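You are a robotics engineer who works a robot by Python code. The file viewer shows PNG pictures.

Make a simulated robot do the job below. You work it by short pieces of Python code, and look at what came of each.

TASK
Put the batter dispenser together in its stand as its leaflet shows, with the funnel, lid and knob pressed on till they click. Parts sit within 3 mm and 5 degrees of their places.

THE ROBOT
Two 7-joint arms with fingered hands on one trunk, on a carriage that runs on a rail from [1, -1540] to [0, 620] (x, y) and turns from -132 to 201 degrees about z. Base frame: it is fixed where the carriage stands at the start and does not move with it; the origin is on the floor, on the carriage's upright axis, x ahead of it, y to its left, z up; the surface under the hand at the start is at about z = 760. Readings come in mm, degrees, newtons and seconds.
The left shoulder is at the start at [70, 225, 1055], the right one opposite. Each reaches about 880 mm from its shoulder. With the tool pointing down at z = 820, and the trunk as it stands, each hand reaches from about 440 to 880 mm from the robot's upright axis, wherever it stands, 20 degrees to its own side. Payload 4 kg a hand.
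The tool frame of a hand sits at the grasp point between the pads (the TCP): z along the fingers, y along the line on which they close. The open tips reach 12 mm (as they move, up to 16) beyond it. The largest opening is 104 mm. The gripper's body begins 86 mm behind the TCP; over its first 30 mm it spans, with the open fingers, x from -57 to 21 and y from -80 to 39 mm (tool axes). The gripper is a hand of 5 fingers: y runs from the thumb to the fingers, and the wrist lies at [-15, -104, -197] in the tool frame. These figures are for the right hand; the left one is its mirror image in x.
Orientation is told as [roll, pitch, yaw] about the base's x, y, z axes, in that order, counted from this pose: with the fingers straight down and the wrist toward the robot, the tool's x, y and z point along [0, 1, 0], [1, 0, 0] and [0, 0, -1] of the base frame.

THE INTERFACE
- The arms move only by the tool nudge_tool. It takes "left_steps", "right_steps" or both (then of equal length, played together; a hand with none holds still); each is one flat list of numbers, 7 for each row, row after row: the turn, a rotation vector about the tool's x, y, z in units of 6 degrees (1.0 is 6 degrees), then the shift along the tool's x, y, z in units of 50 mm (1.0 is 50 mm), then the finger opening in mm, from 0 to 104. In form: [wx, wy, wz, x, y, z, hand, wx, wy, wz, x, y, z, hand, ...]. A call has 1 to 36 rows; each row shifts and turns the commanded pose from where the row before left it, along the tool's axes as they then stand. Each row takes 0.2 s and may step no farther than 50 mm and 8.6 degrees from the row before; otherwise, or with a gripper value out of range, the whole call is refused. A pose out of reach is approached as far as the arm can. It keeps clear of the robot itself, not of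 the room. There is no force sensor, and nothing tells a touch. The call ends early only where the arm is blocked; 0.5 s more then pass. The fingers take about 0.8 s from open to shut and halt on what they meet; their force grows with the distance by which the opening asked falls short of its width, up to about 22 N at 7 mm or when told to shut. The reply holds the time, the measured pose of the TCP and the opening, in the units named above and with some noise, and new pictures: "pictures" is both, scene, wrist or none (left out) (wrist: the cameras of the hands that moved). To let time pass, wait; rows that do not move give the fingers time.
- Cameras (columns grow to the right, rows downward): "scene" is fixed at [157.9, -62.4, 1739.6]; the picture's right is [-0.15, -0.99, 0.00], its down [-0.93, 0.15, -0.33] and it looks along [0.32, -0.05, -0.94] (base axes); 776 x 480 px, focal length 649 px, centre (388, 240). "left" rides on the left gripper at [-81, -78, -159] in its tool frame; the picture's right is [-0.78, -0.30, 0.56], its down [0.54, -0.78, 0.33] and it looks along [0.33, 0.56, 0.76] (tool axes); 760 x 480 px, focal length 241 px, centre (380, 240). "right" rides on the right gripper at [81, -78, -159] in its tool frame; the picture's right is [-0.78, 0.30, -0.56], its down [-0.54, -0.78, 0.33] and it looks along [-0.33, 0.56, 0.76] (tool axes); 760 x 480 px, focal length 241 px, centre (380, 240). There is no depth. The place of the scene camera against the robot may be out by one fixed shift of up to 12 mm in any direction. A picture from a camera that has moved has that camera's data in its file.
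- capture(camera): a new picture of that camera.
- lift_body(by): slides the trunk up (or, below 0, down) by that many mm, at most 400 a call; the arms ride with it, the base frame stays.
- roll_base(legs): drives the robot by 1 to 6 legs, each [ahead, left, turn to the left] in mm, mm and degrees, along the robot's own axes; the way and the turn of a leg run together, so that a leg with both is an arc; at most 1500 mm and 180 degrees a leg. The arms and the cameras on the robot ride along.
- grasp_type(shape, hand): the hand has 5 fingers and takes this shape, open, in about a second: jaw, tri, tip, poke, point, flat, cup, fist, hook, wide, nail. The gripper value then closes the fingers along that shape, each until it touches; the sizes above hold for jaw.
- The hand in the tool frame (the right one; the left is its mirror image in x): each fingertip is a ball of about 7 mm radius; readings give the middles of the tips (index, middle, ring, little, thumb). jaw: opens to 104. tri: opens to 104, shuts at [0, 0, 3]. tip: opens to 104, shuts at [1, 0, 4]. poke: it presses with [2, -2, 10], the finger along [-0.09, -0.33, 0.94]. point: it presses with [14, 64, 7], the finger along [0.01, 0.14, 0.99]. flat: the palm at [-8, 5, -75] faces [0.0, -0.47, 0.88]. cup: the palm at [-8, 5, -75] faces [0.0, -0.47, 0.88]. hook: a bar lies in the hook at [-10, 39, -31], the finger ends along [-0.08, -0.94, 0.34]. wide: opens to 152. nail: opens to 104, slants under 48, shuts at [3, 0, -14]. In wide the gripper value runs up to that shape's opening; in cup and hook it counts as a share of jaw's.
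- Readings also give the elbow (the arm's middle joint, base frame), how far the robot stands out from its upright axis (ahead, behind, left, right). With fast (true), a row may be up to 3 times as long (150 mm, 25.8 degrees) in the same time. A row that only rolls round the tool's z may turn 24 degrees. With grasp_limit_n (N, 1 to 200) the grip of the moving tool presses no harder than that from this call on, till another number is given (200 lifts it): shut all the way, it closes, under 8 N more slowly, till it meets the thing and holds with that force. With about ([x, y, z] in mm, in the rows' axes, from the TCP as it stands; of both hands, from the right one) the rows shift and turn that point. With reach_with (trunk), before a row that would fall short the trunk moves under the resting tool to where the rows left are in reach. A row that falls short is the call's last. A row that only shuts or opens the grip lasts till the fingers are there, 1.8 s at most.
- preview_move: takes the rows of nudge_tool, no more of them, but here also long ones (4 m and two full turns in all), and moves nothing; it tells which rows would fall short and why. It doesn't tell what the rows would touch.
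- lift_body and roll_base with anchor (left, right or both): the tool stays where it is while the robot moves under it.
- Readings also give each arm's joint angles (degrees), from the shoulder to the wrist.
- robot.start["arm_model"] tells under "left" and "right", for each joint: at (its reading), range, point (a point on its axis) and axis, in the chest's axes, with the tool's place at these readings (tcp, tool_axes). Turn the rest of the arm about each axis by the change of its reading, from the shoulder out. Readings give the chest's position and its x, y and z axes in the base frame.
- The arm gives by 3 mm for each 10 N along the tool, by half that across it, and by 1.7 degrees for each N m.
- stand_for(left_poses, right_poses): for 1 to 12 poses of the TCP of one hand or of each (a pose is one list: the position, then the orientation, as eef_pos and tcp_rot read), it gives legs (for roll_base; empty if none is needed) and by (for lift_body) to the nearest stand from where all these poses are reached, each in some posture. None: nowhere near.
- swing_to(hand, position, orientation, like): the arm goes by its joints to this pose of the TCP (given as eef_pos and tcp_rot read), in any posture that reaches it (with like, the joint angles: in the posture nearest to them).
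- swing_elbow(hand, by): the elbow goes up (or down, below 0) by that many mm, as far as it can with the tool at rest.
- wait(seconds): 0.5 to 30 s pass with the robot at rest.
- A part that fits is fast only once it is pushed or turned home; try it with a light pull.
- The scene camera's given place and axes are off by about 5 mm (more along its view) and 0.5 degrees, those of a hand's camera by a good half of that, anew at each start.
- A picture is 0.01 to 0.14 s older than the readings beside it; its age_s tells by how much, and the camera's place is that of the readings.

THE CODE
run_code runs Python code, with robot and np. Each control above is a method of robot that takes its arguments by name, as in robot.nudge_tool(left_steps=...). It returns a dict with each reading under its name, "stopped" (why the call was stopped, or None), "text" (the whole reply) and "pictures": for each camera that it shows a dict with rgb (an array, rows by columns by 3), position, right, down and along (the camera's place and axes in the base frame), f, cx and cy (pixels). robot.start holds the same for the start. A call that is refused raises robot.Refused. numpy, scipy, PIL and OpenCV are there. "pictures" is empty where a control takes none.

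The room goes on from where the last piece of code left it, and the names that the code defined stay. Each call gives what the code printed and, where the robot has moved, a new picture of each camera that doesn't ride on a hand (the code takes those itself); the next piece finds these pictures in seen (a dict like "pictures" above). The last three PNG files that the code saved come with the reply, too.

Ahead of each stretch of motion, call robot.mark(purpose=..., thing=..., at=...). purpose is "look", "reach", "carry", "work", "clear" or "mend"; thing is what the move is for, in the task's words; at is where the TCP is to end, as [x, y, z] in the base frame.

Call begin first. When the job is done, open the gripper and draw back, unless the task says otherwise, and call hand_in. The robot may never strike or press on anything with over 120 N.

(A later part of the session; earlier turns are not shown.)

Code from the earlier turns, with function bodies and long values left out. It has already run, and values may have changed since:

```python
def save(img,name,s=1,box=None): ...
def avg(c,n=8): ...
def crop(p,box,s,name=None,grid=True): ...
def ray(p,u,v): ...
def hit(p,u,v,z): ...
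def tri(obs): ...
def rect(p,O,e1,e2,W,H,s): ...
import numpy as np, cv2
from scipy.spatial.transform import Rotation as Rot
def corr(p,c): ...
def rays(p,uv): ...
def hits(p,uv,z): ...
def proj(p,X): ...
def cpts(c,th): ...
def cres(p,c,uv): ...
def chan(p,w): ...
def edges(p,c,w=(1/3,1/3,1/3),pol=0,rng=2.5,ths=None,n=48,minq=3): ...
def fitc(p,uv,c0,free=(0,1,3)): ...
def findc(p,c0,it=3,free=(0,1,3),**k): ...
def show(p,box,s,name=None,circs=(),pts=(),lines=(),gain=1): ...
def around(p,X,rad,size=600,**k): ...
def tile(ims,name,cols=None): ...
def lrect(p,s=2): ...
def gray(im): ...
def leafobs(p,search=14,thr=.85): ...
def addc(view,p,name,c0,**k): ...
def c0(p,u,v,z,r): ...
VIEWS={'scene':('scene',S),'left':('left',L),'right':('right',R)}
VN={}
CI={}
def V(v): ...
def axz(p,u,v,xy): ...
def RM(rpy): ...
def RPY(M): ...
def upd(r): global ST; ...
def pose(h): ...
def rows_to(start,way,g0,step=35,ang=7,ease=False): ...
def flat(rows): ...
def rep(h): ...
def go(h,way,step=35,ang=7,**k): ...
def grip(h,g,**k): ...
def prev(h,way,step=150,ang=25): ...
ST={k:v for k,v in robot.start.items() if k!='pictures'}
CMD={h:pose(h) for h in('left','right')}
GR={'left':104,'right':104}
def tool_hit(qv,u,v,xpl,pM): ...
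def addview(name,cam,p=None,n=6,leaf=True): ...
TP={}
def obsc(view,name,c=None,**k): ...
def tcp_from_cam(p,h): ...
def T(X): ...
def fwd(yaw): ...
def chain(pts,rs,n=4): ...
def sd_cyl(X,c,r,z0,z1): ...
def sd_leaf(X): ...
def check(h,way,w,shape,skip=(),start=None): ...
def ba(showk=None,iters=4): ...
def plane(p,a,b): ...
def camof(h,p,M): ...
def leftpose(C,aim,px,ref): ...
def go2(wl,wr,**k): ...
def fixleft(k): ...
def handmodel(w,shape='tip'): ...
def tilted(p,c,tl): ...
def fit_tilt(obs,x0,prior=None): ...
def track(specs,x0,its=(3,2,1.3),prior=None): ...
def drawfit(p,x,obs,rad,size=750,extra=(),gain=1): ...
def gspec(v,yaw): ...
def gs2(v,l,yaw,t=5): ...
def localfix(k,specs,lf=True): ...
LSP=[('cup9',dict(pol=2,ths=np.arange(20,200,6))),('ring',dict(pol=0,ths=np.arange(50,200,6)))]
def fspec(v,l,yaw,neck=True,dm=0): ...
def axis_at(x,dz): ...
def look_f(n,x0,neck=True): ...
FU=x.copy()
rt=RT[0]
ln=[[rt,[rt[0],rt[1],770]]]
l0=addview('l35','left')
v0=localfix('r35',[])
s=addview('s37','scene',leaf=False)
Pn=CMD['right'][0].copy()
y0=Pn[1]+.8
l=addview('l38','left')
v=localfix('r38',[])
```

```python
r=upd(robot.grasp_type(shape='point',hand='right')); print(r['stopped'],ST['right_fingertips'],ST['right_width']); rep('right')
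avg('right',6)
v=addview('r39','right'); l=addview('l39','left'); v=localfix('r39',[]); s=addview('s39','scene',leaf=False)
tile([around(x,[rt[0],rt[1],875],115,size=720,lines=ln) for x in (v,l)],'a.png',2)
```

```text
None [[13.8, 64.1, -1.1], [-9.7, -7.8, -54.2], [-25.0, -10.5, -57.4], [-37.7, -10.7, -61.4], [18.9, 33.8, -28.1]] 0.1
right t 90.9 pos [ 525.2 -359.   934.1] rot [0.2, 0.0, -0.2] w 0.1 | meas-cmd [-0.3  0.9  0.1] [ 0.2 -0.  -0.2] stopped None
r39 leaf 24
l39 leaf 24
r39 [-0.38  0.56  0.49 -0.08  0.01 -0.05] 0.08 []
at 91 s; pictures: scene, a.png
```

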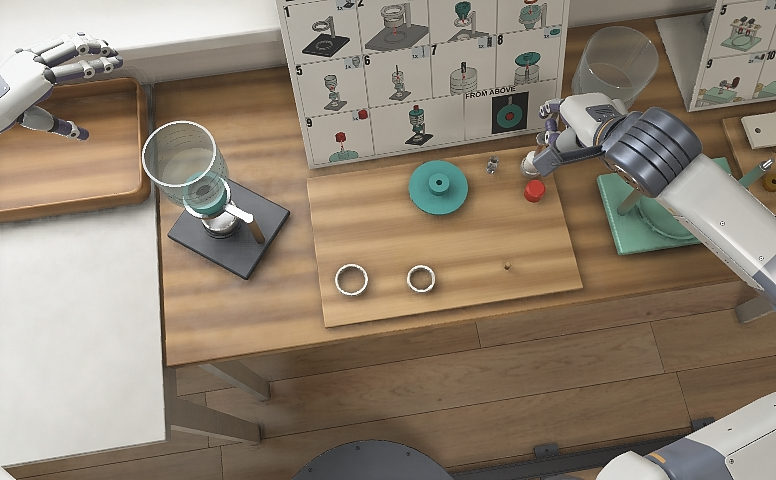

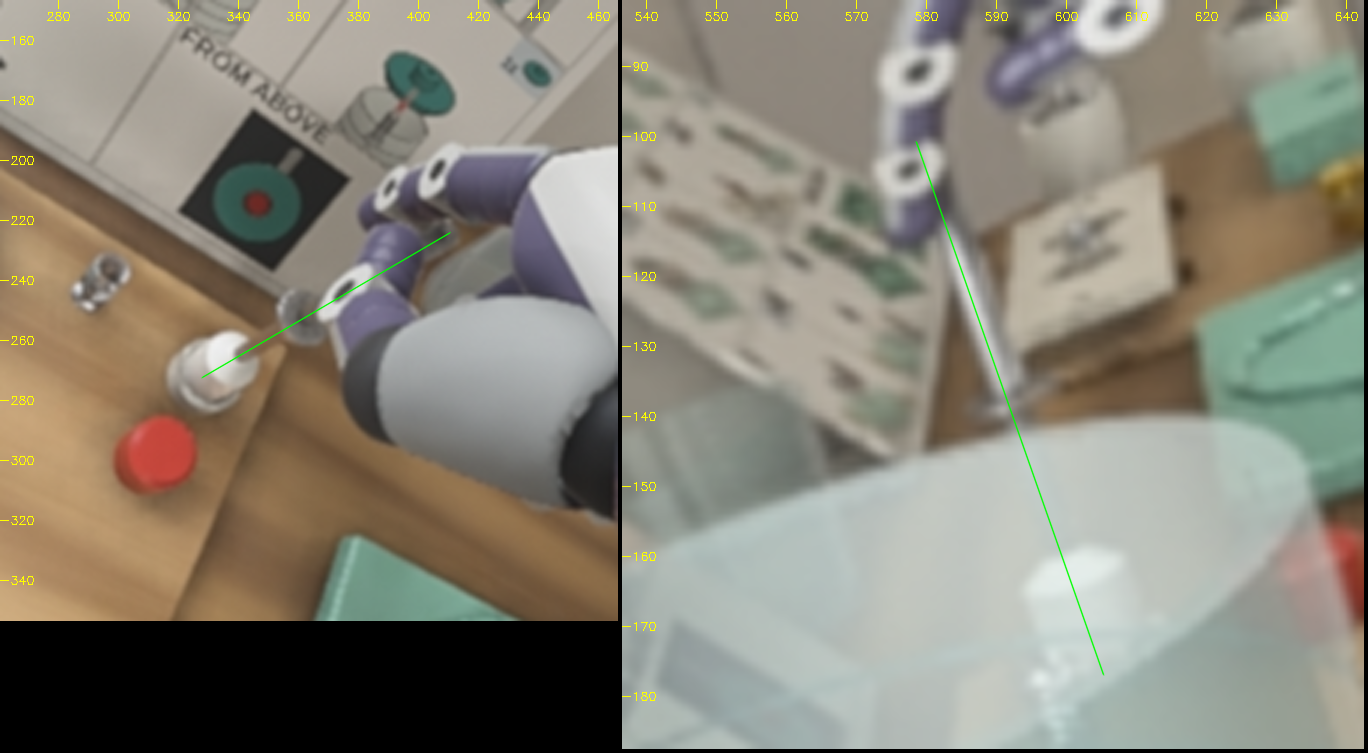

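```python
r=go('right',[((525.5,y0-1,955),(0,0,0),104,11),((535,y0-1,972),(0,0,0),104),((578,y0,976),(0,0,0),104,24)])
r=upd(robot.grasp_type(shape='tip',hand='right')); GR['right']=104; print(ST['right_fingertips'])
robot.mark(purpose='reach',thing='plunger rod',at=[580,-360,938])
r=go('right',[((580,-361,960),(0,0,0),60,8),((580.5,-361,938),(0,0,0),28,7)]); print(ST['right_fingertips'])
avg('right',3)
v=addview('r40','right'); l=addview('l40','left'); v=localfix('r40',[]); s=addview('s40','scene',leaf=False)
tile([show(v,(325,240,425,325),8,gain=1.3,lines=ln),show(l,(550,80,610,145),11,gain=1.2,lines=ln)],'a.png')
```

```text
right t 92.7 pos [ 576.9 -358.2  976. ] rot [0.2, 0.0, -0.2] w 96.0 | meas-cmd [-1.1  1.7  0. ] [ 0.2 -0.  -0.2] stopped None
[[-0.1, 57.8, 1.3], [-9.3, -4.1, -47.9], [-25.1, -7.7, -55.9], [-36.2, -9.8, -63.0], [1.6, -54.6, 3.0]]
right t 95.5 pos [ 578.8 -360.2  937.7] rot [0.2, 0.0, -0.2] w 26.8 | meas-cmd [-1.7  0.8 -0.3] [ 0.2 -0.  -0.2] stopped None
[[0.3, 20.8, 3.7], [-8.9, -4.5, -46.8], [-23.5, -7.7, -55.4], [-35.5, -7.9, -62.7], [-0.3, -22.0, 3.5]]
r40 leaf 24
l40 leaf 25
r40 [ 0.11  0.91 -1.11 -0.01  0.02 -0.02] 0.1 []
at 96 s; pictures: scene, a.png
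```

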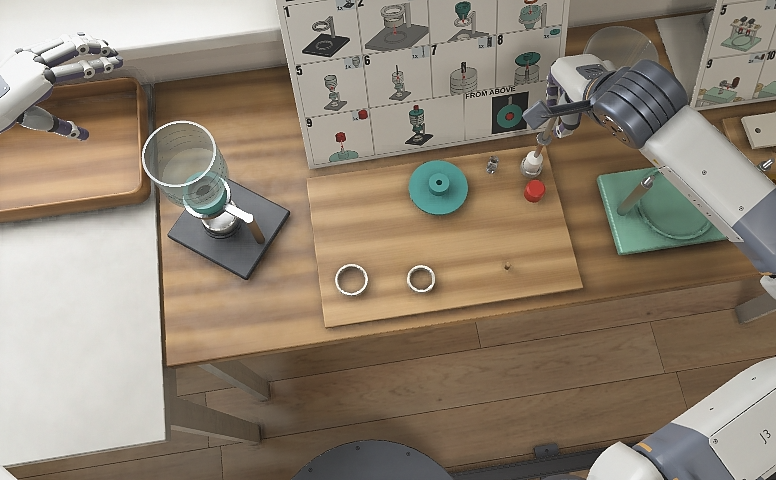

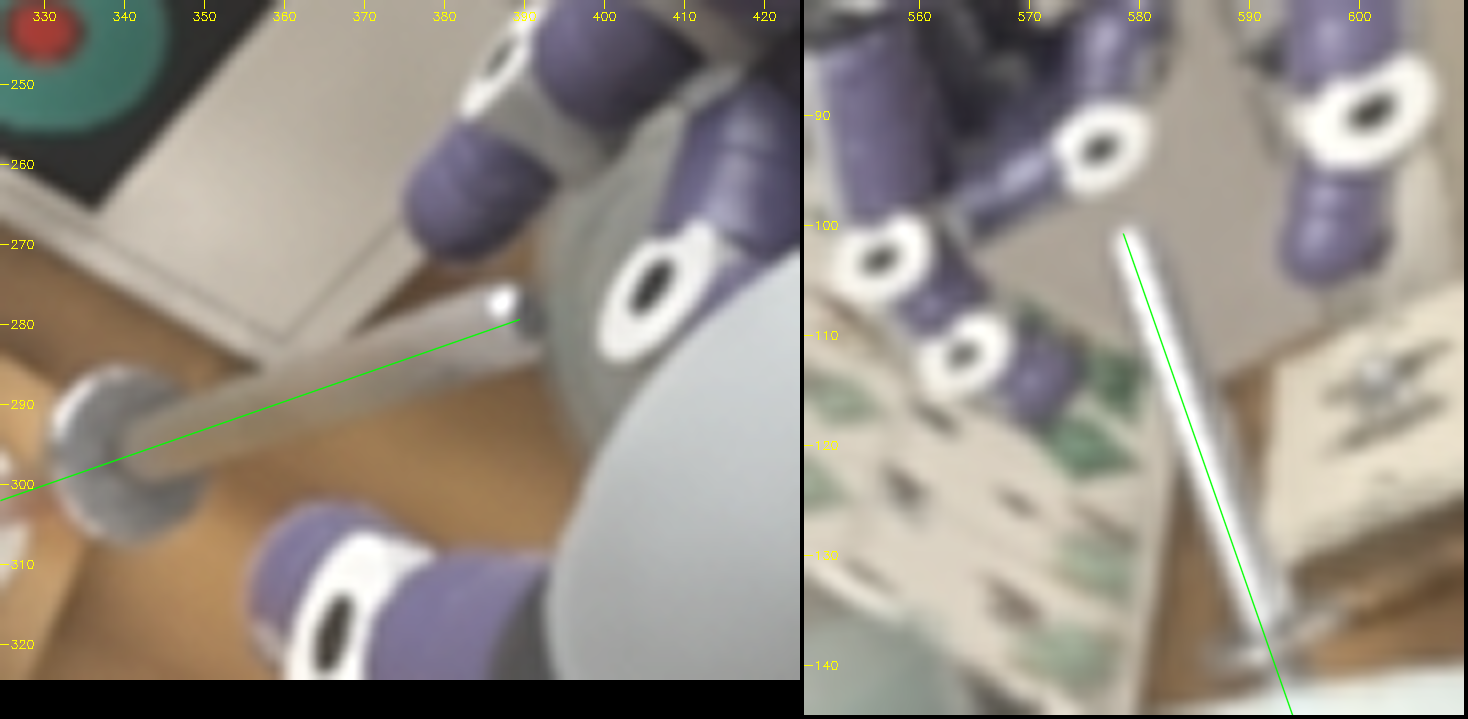

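```python
D=[]
for k,(cam,p) in VIEWS.items():
    if cam=='right' and k in TP and k not in('r1','r2'):
        pp,M=TP[k]; D.append(M.T@(p['position']-pp))
D=np.array(D); CO_R=np.median(D,0); print(CO_R,D.std(0))
def tcp_true(k):
    p=corr(VIEWS[k][1],VN[k]); _,rpy=tcp_from_cam(p,'right'); M=RM(rpy); return p['position']-M@CO_R,M
p,M=tcp_true('r40'); print(p,M.T@(rt-p), M.T@(tri([(v,388.7,279),(l,579,100.7),(V('s1'),557.5,108.5)])[0]-p))
# earlier grasps as a check of the pinch line
for k,c in(('r14','noz14'),('r7','cup7')):
    p,M=tcp_true(k); print(k,M.T@(CI[c][:3]-p))
p,M=tcp_true('r40'); tips=p+np.array(ST['right_fingertips'])@M.T
show(v,(325,240,425,325),8,'a.png',gain=1.3,lines=[[rt,[rt[0],rt[1],tips[0][2]]],[tips[0],tips[4]]]);
```

```text
[  81.16647639  -77.55484241 -159.62257356] [1.05462259 0.92060299 0.55905455]
[ 578.38390133 -358.99353755  937.73655044] [ -0.11074365   2.27464831 -15.70775098] [  0.119674     2.07562002 -15.58543935]
r14 [-0.30840575 -1.68371906 -4.36196961]
r7 [ 4.92226655 -0.61415897 -2.84367252]
at 96 s; pictures: a.png
```

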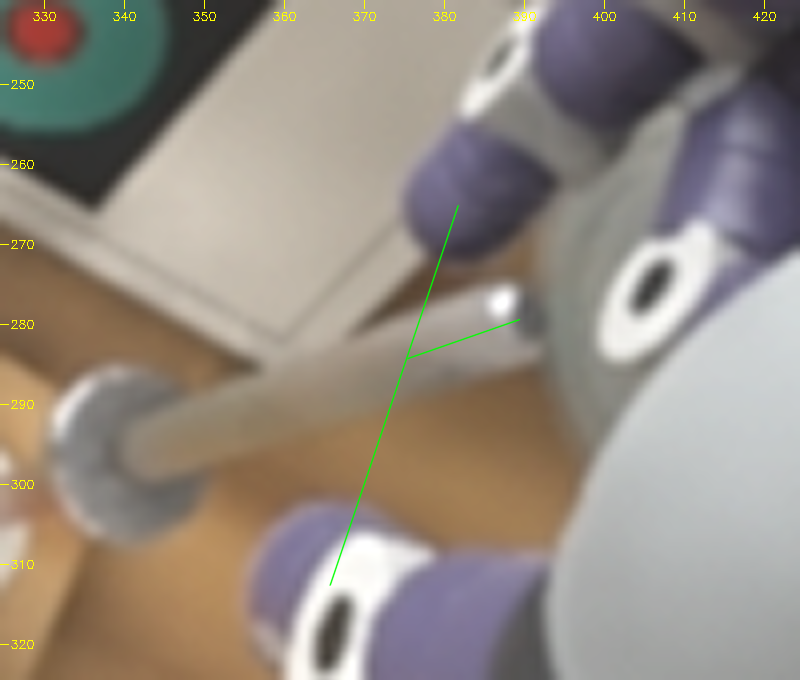

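```python
Pn=CMD['right'][0].copy()+[2.4,-.3,0]
r=go('right',[(Pn,(0,0,0),20)],grasp_limit_n=8)
r=grip('right',0,grasp_limit_n=8)
avg('right',2)
v=addview('r41','right'); l=addview('l41','left'); v=localfix('r41',[])
tile([show(v,(295,240,425,335),6,gain=1.3,lines=ln),show(l,(550,80,610,145),11,gain=1.2,lines=ln)],'a.png')
```

```text
right t 96.3 pos [ 581.7 -360.   937.8] rot [0.2, 0.0, -0.2] w 21.2 | meas-cmd [-1.2  1.3 -0.2] [ 0.2 -0.  -0.2] stopped None
right t 97.6 pos [ 581.8 -360.   937.5] rot [0.2, 0.0, -0.2] w 4.7 | meas-cmd [-1.1  1.3 -0.5] [ 0.2 -0.  -0.2] stopped None
[[1.4, 9.0, 4.2], [-9.0, -4.5, -49.1], [-25.0, -6.7, -57.8], [-36.2, -7.8, -63.6], [0.8, -8.9, 2.8]]
r41 leaf 25
l41 leaf 24
r41 [-0.12  1.05  0.05 -0.05  0.07 -0.04] 0.08 []
at 98 s; pictures: scene, a.png
```

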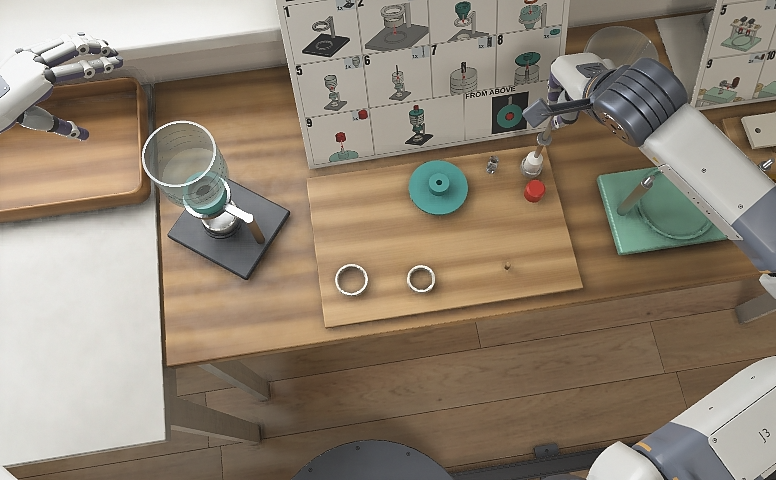

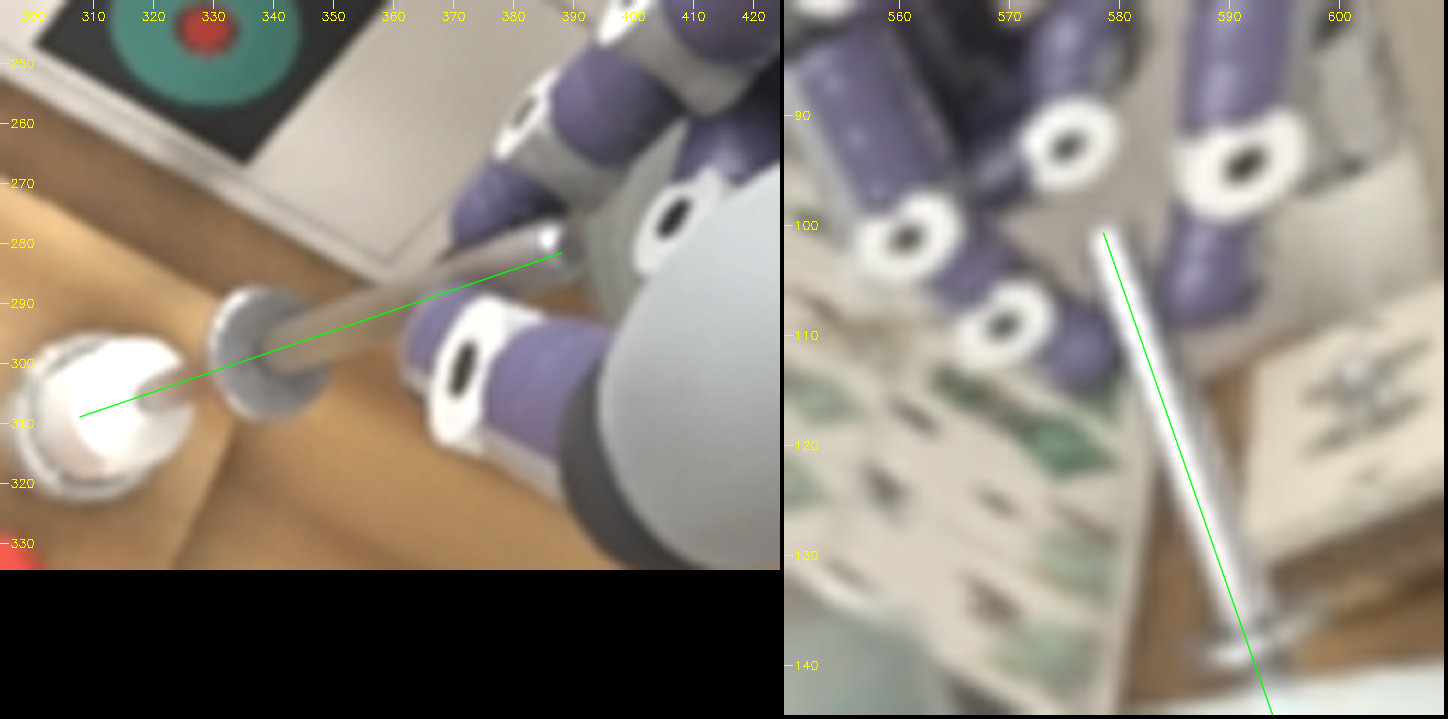

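```python
robot.mark(purpose='carry',thing='plunger rod',at=[568,142,1028])
Pn=CMD['right'][0].copy()
r=go('right',[(Pn+[0,0,10],(0,0,0),None,5),(Pn+[0,0,50],(0,0,0),None,10)]);print(ST['right_fingertips'])
avg('right',3)
v=addview('r42','right'); l=addview('l42','left'); v=localfix('r42',[]); s=addview('s42','scene',leaf=False)
ln2=[[rt+[0,0,50],[rt[0],rt[1],820]]]
tile([show(v,(285,240,425,335),6,gain=1.2,lines=ln2),show(l,(550,55,620,165),7,gain=1.2,lines=ln2)],'a.png')
wr=[((582,-335,1040),(0,0,2),None,20),((578,-200,1135),(0,0,10),None,26),((572,20,1186),(0,0,22),None,28),((568,125,1190),(0,0,27),None,20),((568,141,1184),(0,0,28),None,8)]
prev('right',wr);
```

```text
right t 99.5 pos [ 583.6 -359.3  988.1] rot [0.2, 0.0, -0.2] w 4.8 | meas-cmd [0.7 2.  0.1] [ 0.2 -0.  -0.2] stopped None
[[1.4, 9.0, 4.2], [-9.6, -1.4, -58.5], [-25.6, -3.9, -66.3], [-36.7, -5.4, -70.0], [0.8, -8.9, 2.8]]
r42 leaf 35
l42 leaf 25
r42 [-0.64  0.24 -0.27  0.03 -0.02 -0.06] 0.07 []
every row is in reach
right fingertips at the last pose, as now bent (base frame): [[575.0, 148.0, 1181.0], [570.0, 134.0, 1243.0], [576.0, 119.0, 1251.0], [580.0, 107.0, 1255.0], [560.0, 138.0, 1182.0]]
at 100 s; pictures: scene, a.png
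```

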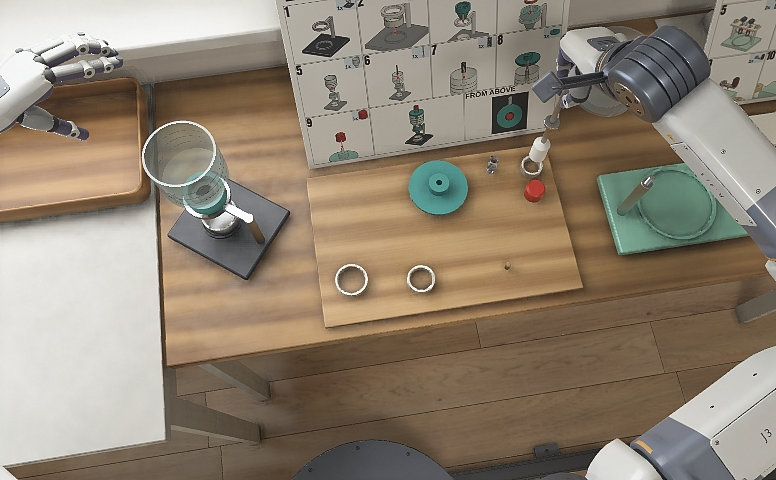

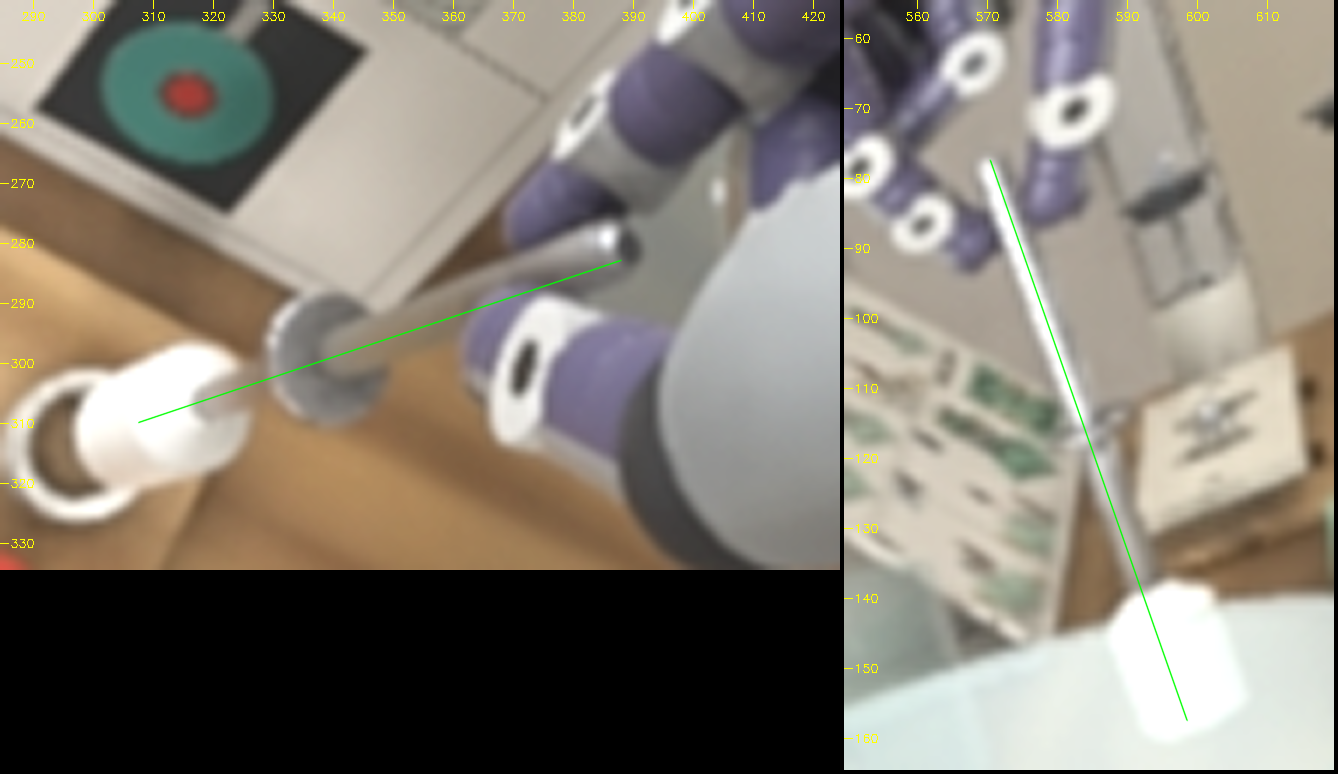

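```python
wr=[((582,-335,1040),(0,0,2),None,20),((578,-200,1135),(0,0,10),None,26),((572,20,1190),(0,0,22),None,28),((568.5,122,1192),(0,0,27),None,20),((568.5,140.5,1184),(0,0,28),None,8)]
r=go('right',wr);print(ST['right_fingertips'],ST['right_joint angles'],ST['chest position'])
avg('right',3)
v=addview('r43','right'); l=addview('l43','left'); l=localfix('l43',LSP); v=localfix('r43',[('cup9',dict(pol=2,ths=np.arange(130,215,6)))])
ln=[[[568,142.3,1200],[568,142.3,860]]]
tile([show(v,(250,230,420,360),5,lines=ln,circs=[[*FU[:3],44.5]]),show(l,(440,0,680,330),3,lines=ln,circs=[[568,142.3,1016,11.5],[568,142.3,1052,11.5]])],'a.png')
```

```text
right t 105.6 pos [ 568.2  141.8 1183.7] rot [0.0, -0.1, 28.0] w 4.8 | meas-cmd [-0.3  1.3 -0.3] [ 0.  -0.1 -0. ] stopped None
[[1.4, 9.0, 4.2], [-9.6, -1.4, -58.5], [-25.6, -3.9, -66.3], [-36.7, -5.4, -70.0], [0.7, -8.7, 3.2]] [125.8, -4.3, -85.3, 53.6, -82.2, 81.0, -145.4] [-0.4, -0.3, 1055.6]
r43 leaf 38
l43 leaf 23
l43 [-0.17  0.69  0.73  0.07 -0.04  0.03] 0.18 [30, 23]
r43 [-0.12 -0.13  0.39  0.14 -0.    0.05] 0.2 [14]
at 106 s; pictures: scene, a.png
```

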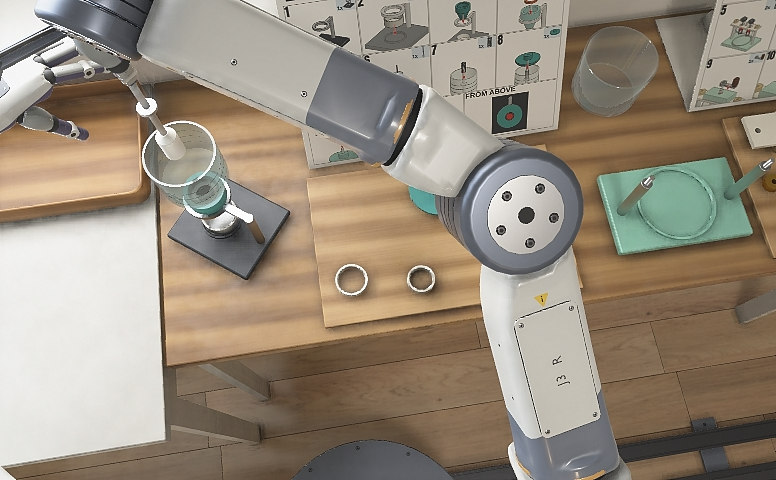

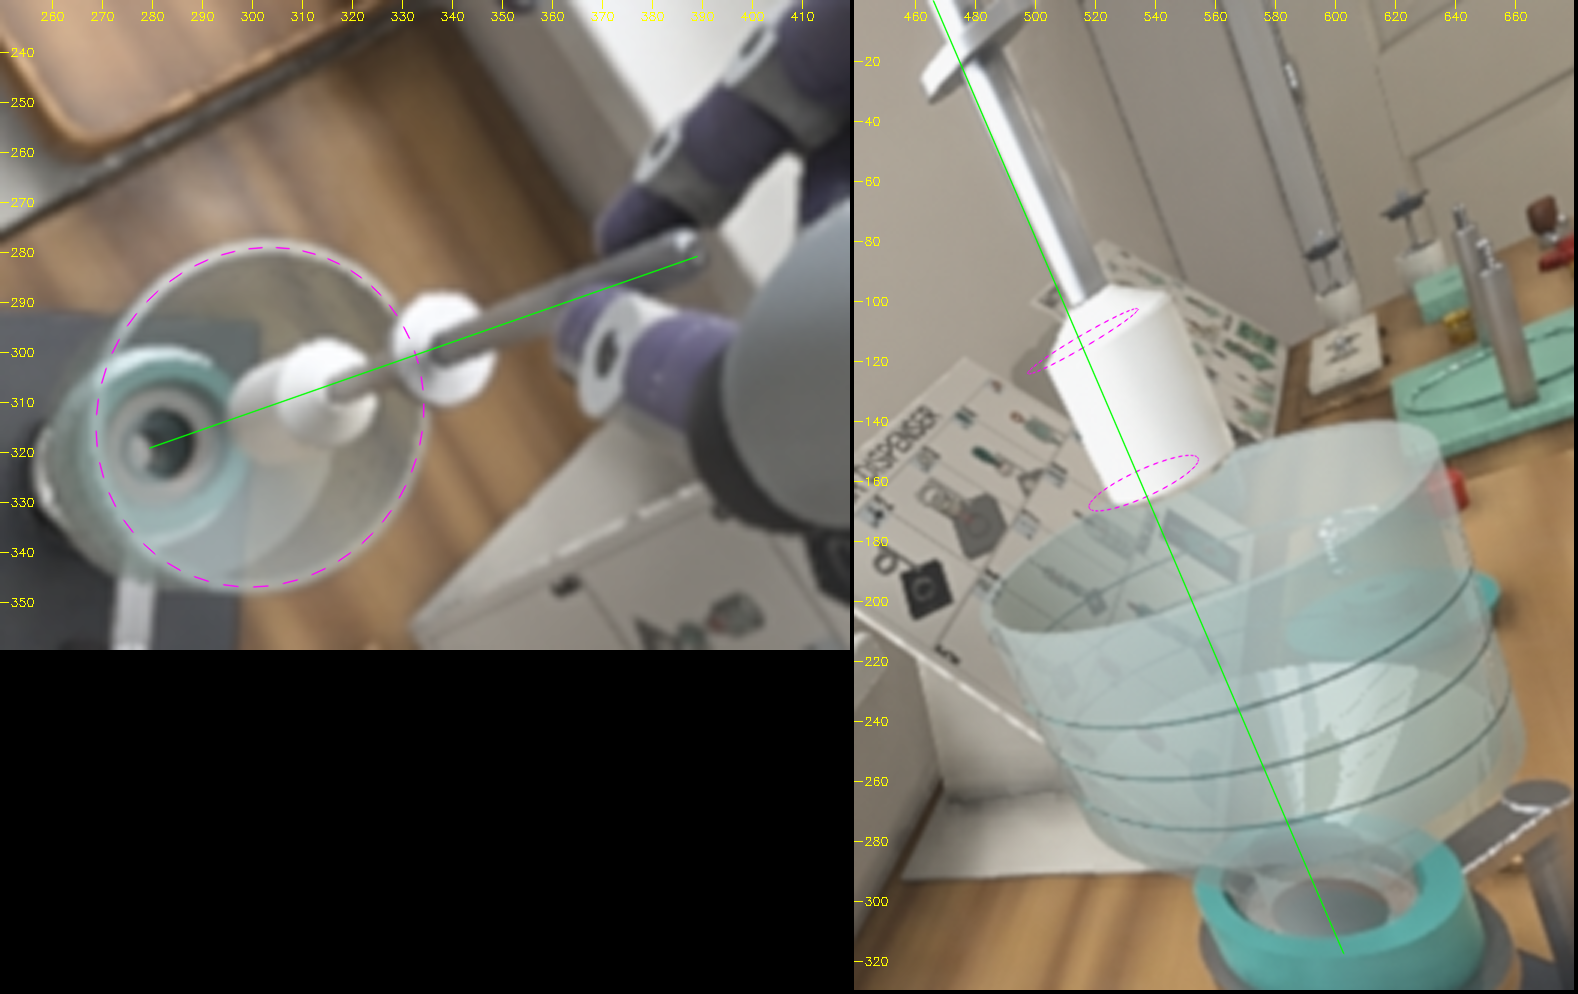

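```python
s=addview('s43','scene',leaf=False)
W3=(1/3,)*3
def plugspec(v,l,s=None):
    o=[(v,36,11.5,dict(pol=-1,ths=np.r_[np.arange(30,100,8),np.arange(215,300,8)])),(v,0,11.5,dict(pol=-1,ths=np.arange(85,200,10))),(v,101,10.5,dict(pol=-1,ths=np.r_[np.arange(30,110,8),np.arange(220,300,8)])),
       (l,0,11.5,dict(pol=-1,ths=np.arange(20,190,10)))]
    return o
x,obs=track(plugspec(v,l),[563.5,141.5,1016,0,1.3],prior=[10,10,10,5,5])
print('top',axis_at(x,183),'pinch',axis_at(x,164))
q=lambda p:tilted(p,x[:3],x[3:]); cs=[[x[0],x[1],x[2]+dz,r_] for dz,r_ in((0,11.5),(36,11.5),(101,10.5),(183,3.5))]
tile([show(q(v),(290,270,400,330),7,circs=cs,pts=[o[3] for o in obs[:3]]),show(q(l),(455,0,575,175),4,circs=cs),show(q(s),(125,70,195,170),7,circs=cs)],'a.png')
```

```text
fit [ 562.5  143.2 1015.7    0.4    2.1] 0.31 [10, 11, 20, 17]
top [ 569.10249204  141.76346048 1198.58606298] pinch [ 568.42069651  141.90859127 1179.59885434]
at 106 s; pictures: a.png
```

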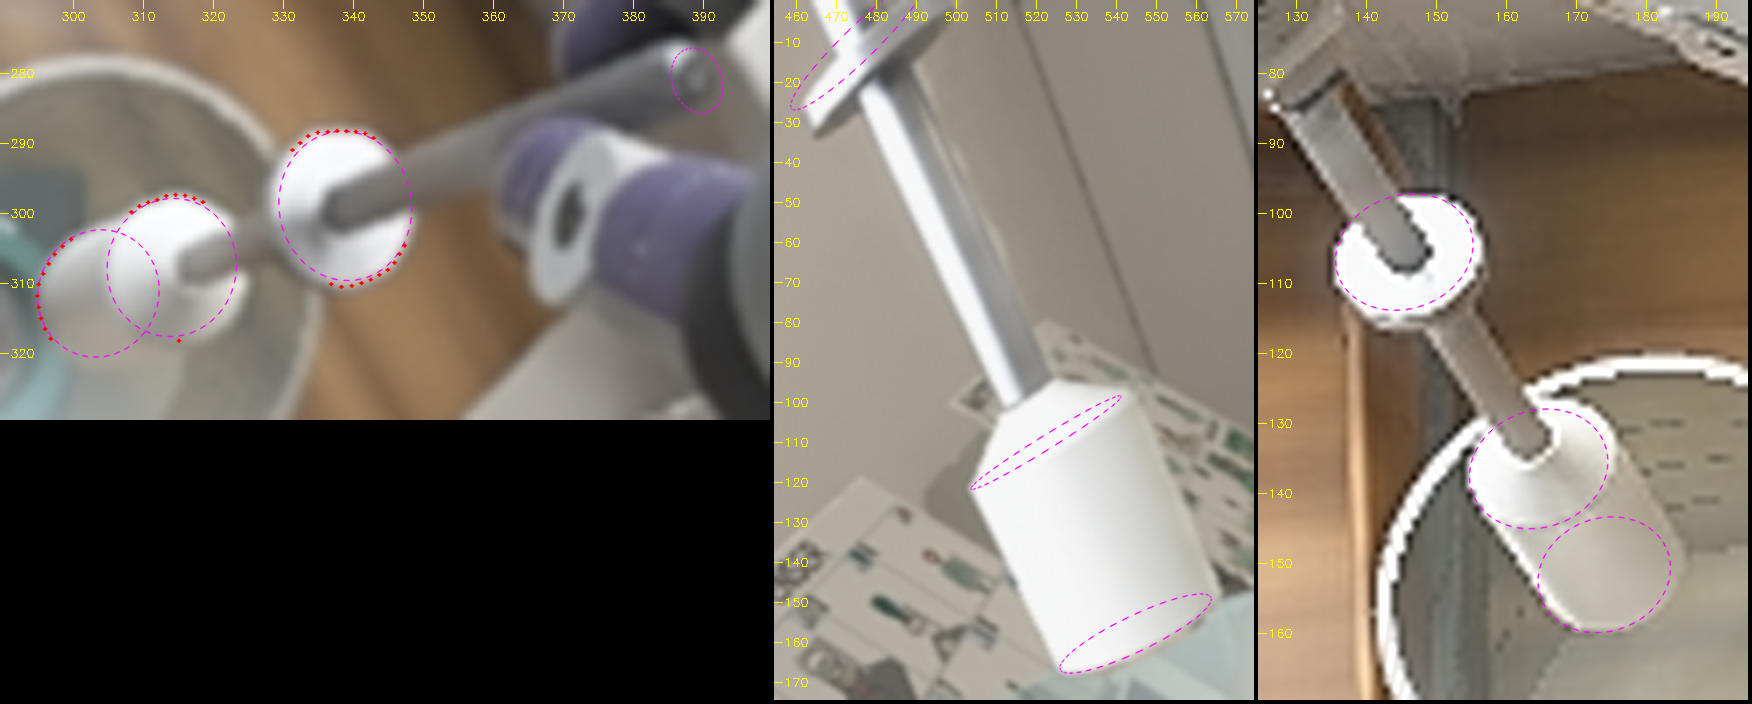

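```python
Mr=Rot.from_rotvec(np.radians([-.1,-2.1,0])).as_matrix()@CMD['right'][1]
Pn=CMD['right'][0].copy()+[-.4,.4,0]
r=go('right',[((Pn[0],Pn[1],1160),Mr,None,12),((Pn[0],Pn[1],1092),Mr,None,18),((Pn[0],Pn[1],1078),Mr,None,7)])
avg('right',3)
v=addview('r44','right'); l=addview('l44','left'); l=localfix('l44',LSP)
CI['funS']=np.array([*FU[:3],44.5]); RSP2=[('cup9',dict(pol=2,ths=np.arange(130,215,6))),('funS',dict(pol=2,ths=np.r_[np.arange(20,130,6),np.arange(200,300,6)]))]
v=localfix('r44',RSP2)
x=np.array([568,142.5,910,0,0.]); cs=[[x[0],x[1],x[2]+dz,r_] for dz,r_ in((0,12),(36,12),(101,11.3),(183,3.5))]
tile([show(v,(280,260,400,340),7,circs=cs),show(l,(470,20,660,330),3,circs=cs)],'a.png')
show(l,(545,215,640,320),9,'b.png',circs=cs);
```

```text
right t 107.9 pos [ 567.7  142.  1077.3] rot [-1.1, -1.3, 28.0] w 3.4 | meas-cmd [-0.4  1.1 -0.7] [-0.3  0.4 -0. ] stopped None
r44 leaf 23
l44 leaf 21
l44 [-0.2   0.44  0.72  0.05 -0.04  0.04] 0.18 [30, 23]
r44 [ 0.07  0.4   0.2  -0.05  0.08 -0.06] 0.16 [15, 36]
at 108 s; pictures: scene, a.png, b.png
```

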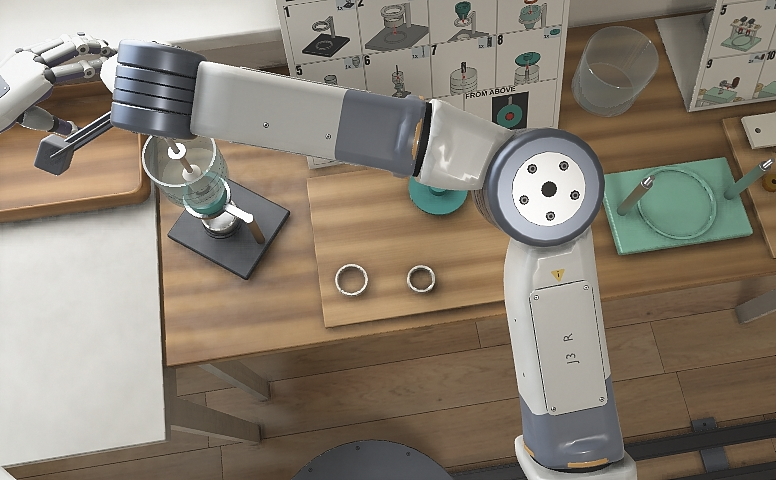

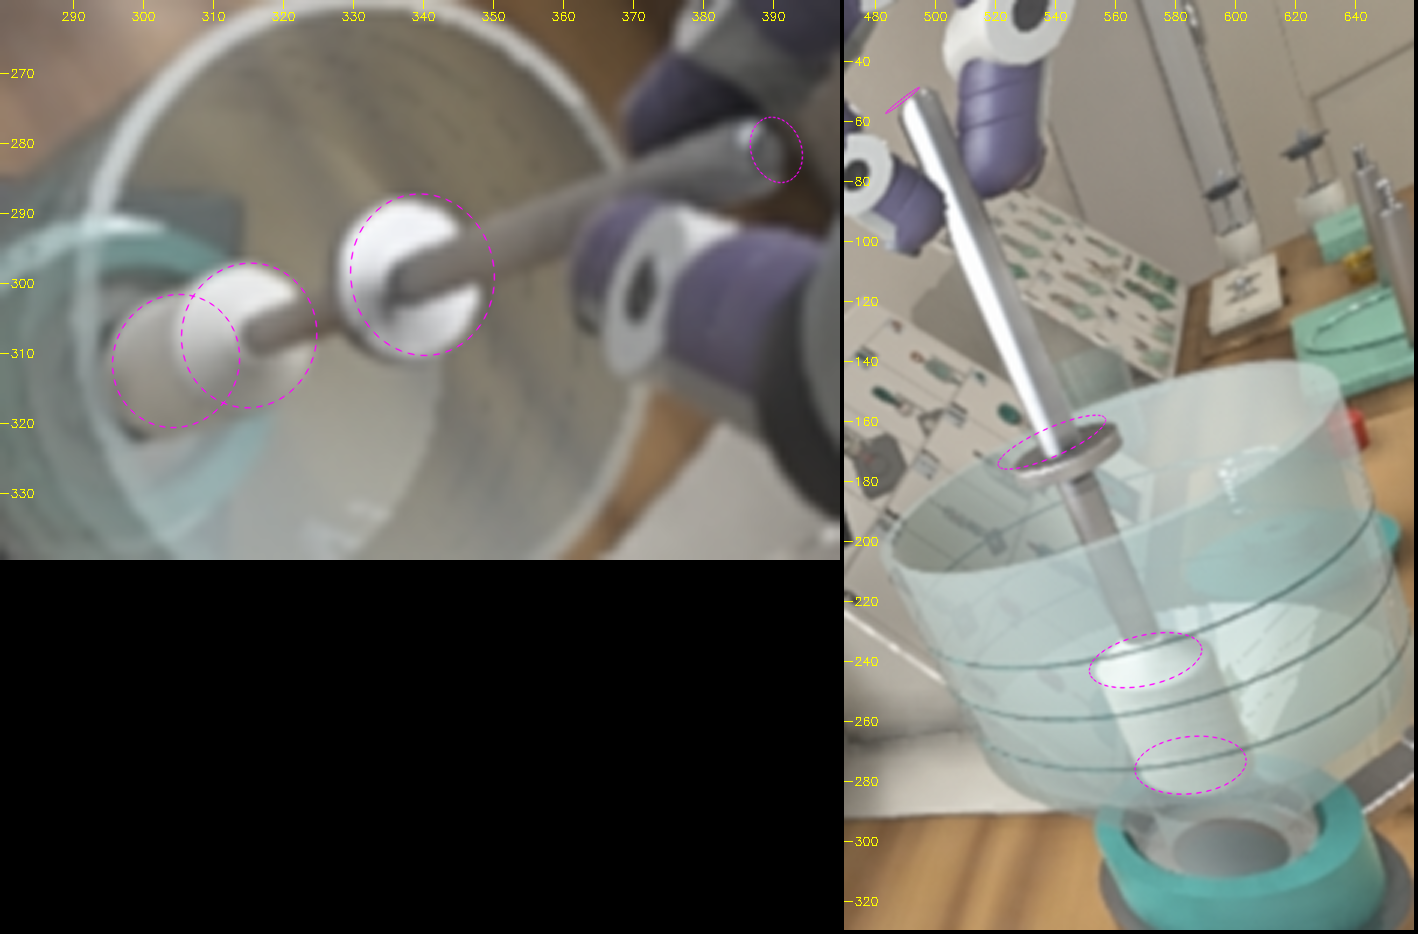

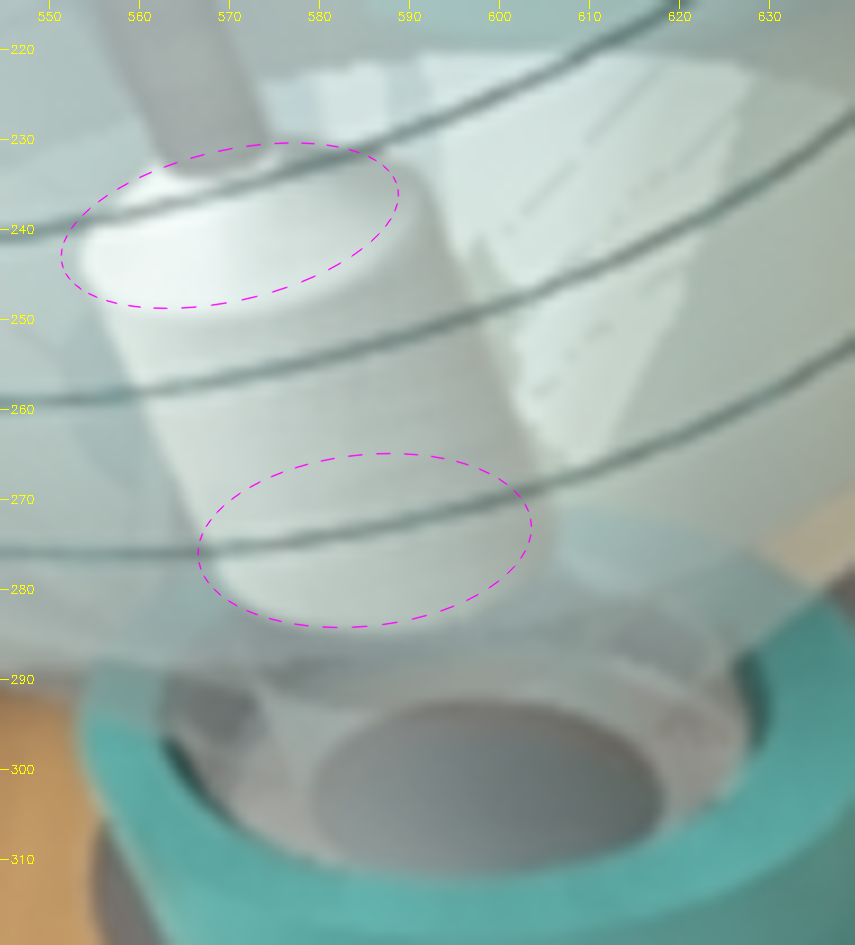

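```python
Pn=CMD['right'][0].copy()+[1.6,-.2,0]
r=go('right',[((Pn[0],Pn[1],1072),Mr,None,6),((Pn[0],Pn[1],1040),Mr,None,4.5)]);print(ST['right_fingertips'])
avg('right',2)
v=addview('r45','right'); l=addview('l45','left'); l=localfix('l45',LSP); v=localfix('r45',RSP2)
x=np.array([568,142.3,871.5,0,0.]); cs=[[x[0],x[1],x[2]+dz,r_] for dz,r_ in((36,12),(99.5,11.3),(183,3.5))]
tile([show(v,(290,255,410,340),7,circs=cs),show(l,(470,60,660,330),3,circs=cs)],'a.png')
```

```text
right t 110.3 pos [ 570.1  142.4 1038.2] rot [-1.3, -1.9, 28.1] w 4.5 | meas-cmd [ 0.4  1.7 -1.8] [-0.2 -0.2  0.1] stopped None
[[1.5, 8.2, 4.2], [-9.4, -2.2, -59.1], [-25.6, -3.9, -66.3], [-36.7, -5.4, -70.0], [1.3, -9.3, 1.7]]
r45 leaf 18
l45 leaf 20
l45 [-0.18  0.52  0.65  0.06 -0.04  0.04] 0.19 [30, 23]
r45 [-0.43 -0.1   1.19  0.02 -0.11 -0.07] 0.21 [15, 35]
at 110 s; pictures: scene, a.png
```

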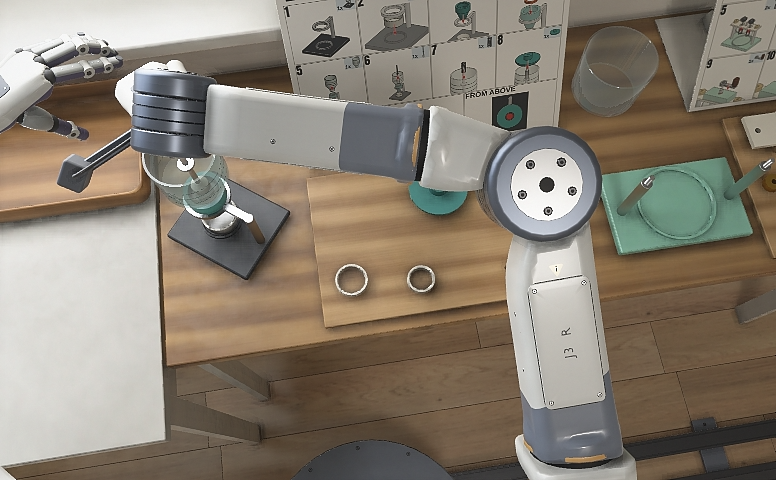

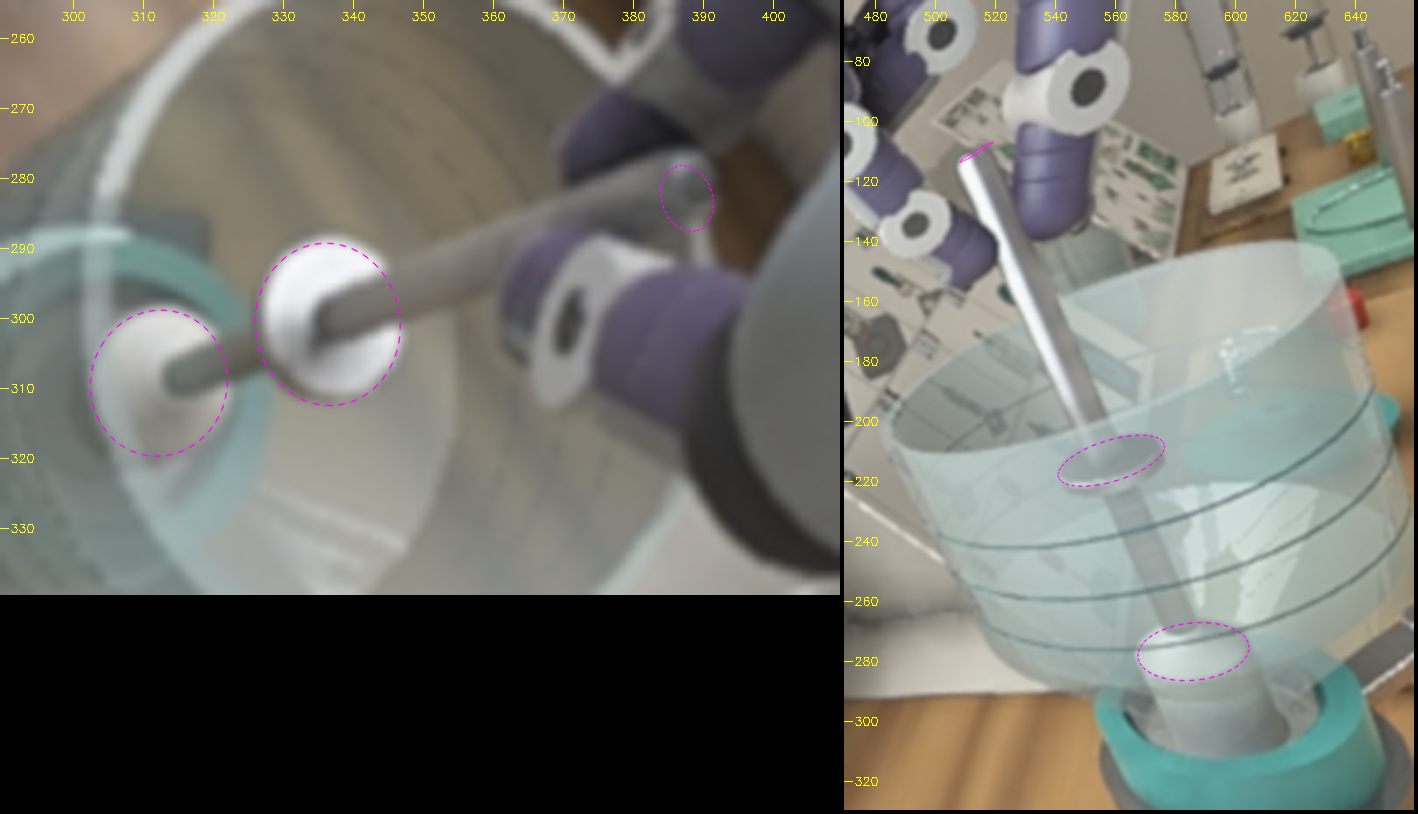

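```python
Pn=CMD['right'][0].copy()+[-.3,-.6,0]
r=go('right',[((Pn[0],Pn[1],1026),Mr,None,3)]);print(ST['right_fingertips'])
avg('right',2)
def rodspec(v,l): return [(l,0,11.3,dict(pol=0,ths=np.arange(200,380,12),minq=1.5)),(v,0,11.3,dict(pol=-1,ths=np.r_[np.arange(30,130,8),np.arange(220,300,8)]))]
v=addview('r46','right'); l=addview('l46','left'); l=localfix('l46',LSP); v=localfix('r46',RSP2)
x=np.array([568,142.3,860,0,0.]); cs=[[x[0],x[1],x[2]+dz,r_] for dz,r_ in((36,12),(99.5,11.3),(183,3.5))]
tile([show(v,(290,255,410,340),7,circs=cs),show(l,(480,90,660,330),4,circs=cs)],'a.png')
print(axz(V('l16'),600,306,(568+13*np.cos(np.radians(285)),142.3+13*np.sin(np.radians(285)))))
```

```text
right t 111.7 pos [ 569.3  140.8 1029.3] rot [-1.4, -2.0, 28.0] w 4.6 | meas-cmd [-0.1  0.7  3.3] [-0.2 -0.3 -0. ] stopped None
[[1.5, 8.2, 4.2], [-9.4, -2.2, -59.1], [-25.6, -3.9, -66.3], [-36.7, -5.4, -70.0], [1.3, -9.3, 1.7]]
r46 leaf 15
l46 leaf 18
l46 [ 1.1   0.09  0.25  0.03 -0.02  0.01] 0.23 [30, 22]
r46 [ 0.19  0.2   0.69  0.02 -0.09 -0.2 ] 0.24 [15, 33]
(array([569.8, 129.4, 860.6]), np.float64(1.6))
at 112 s; pictures: scene, a.png
```

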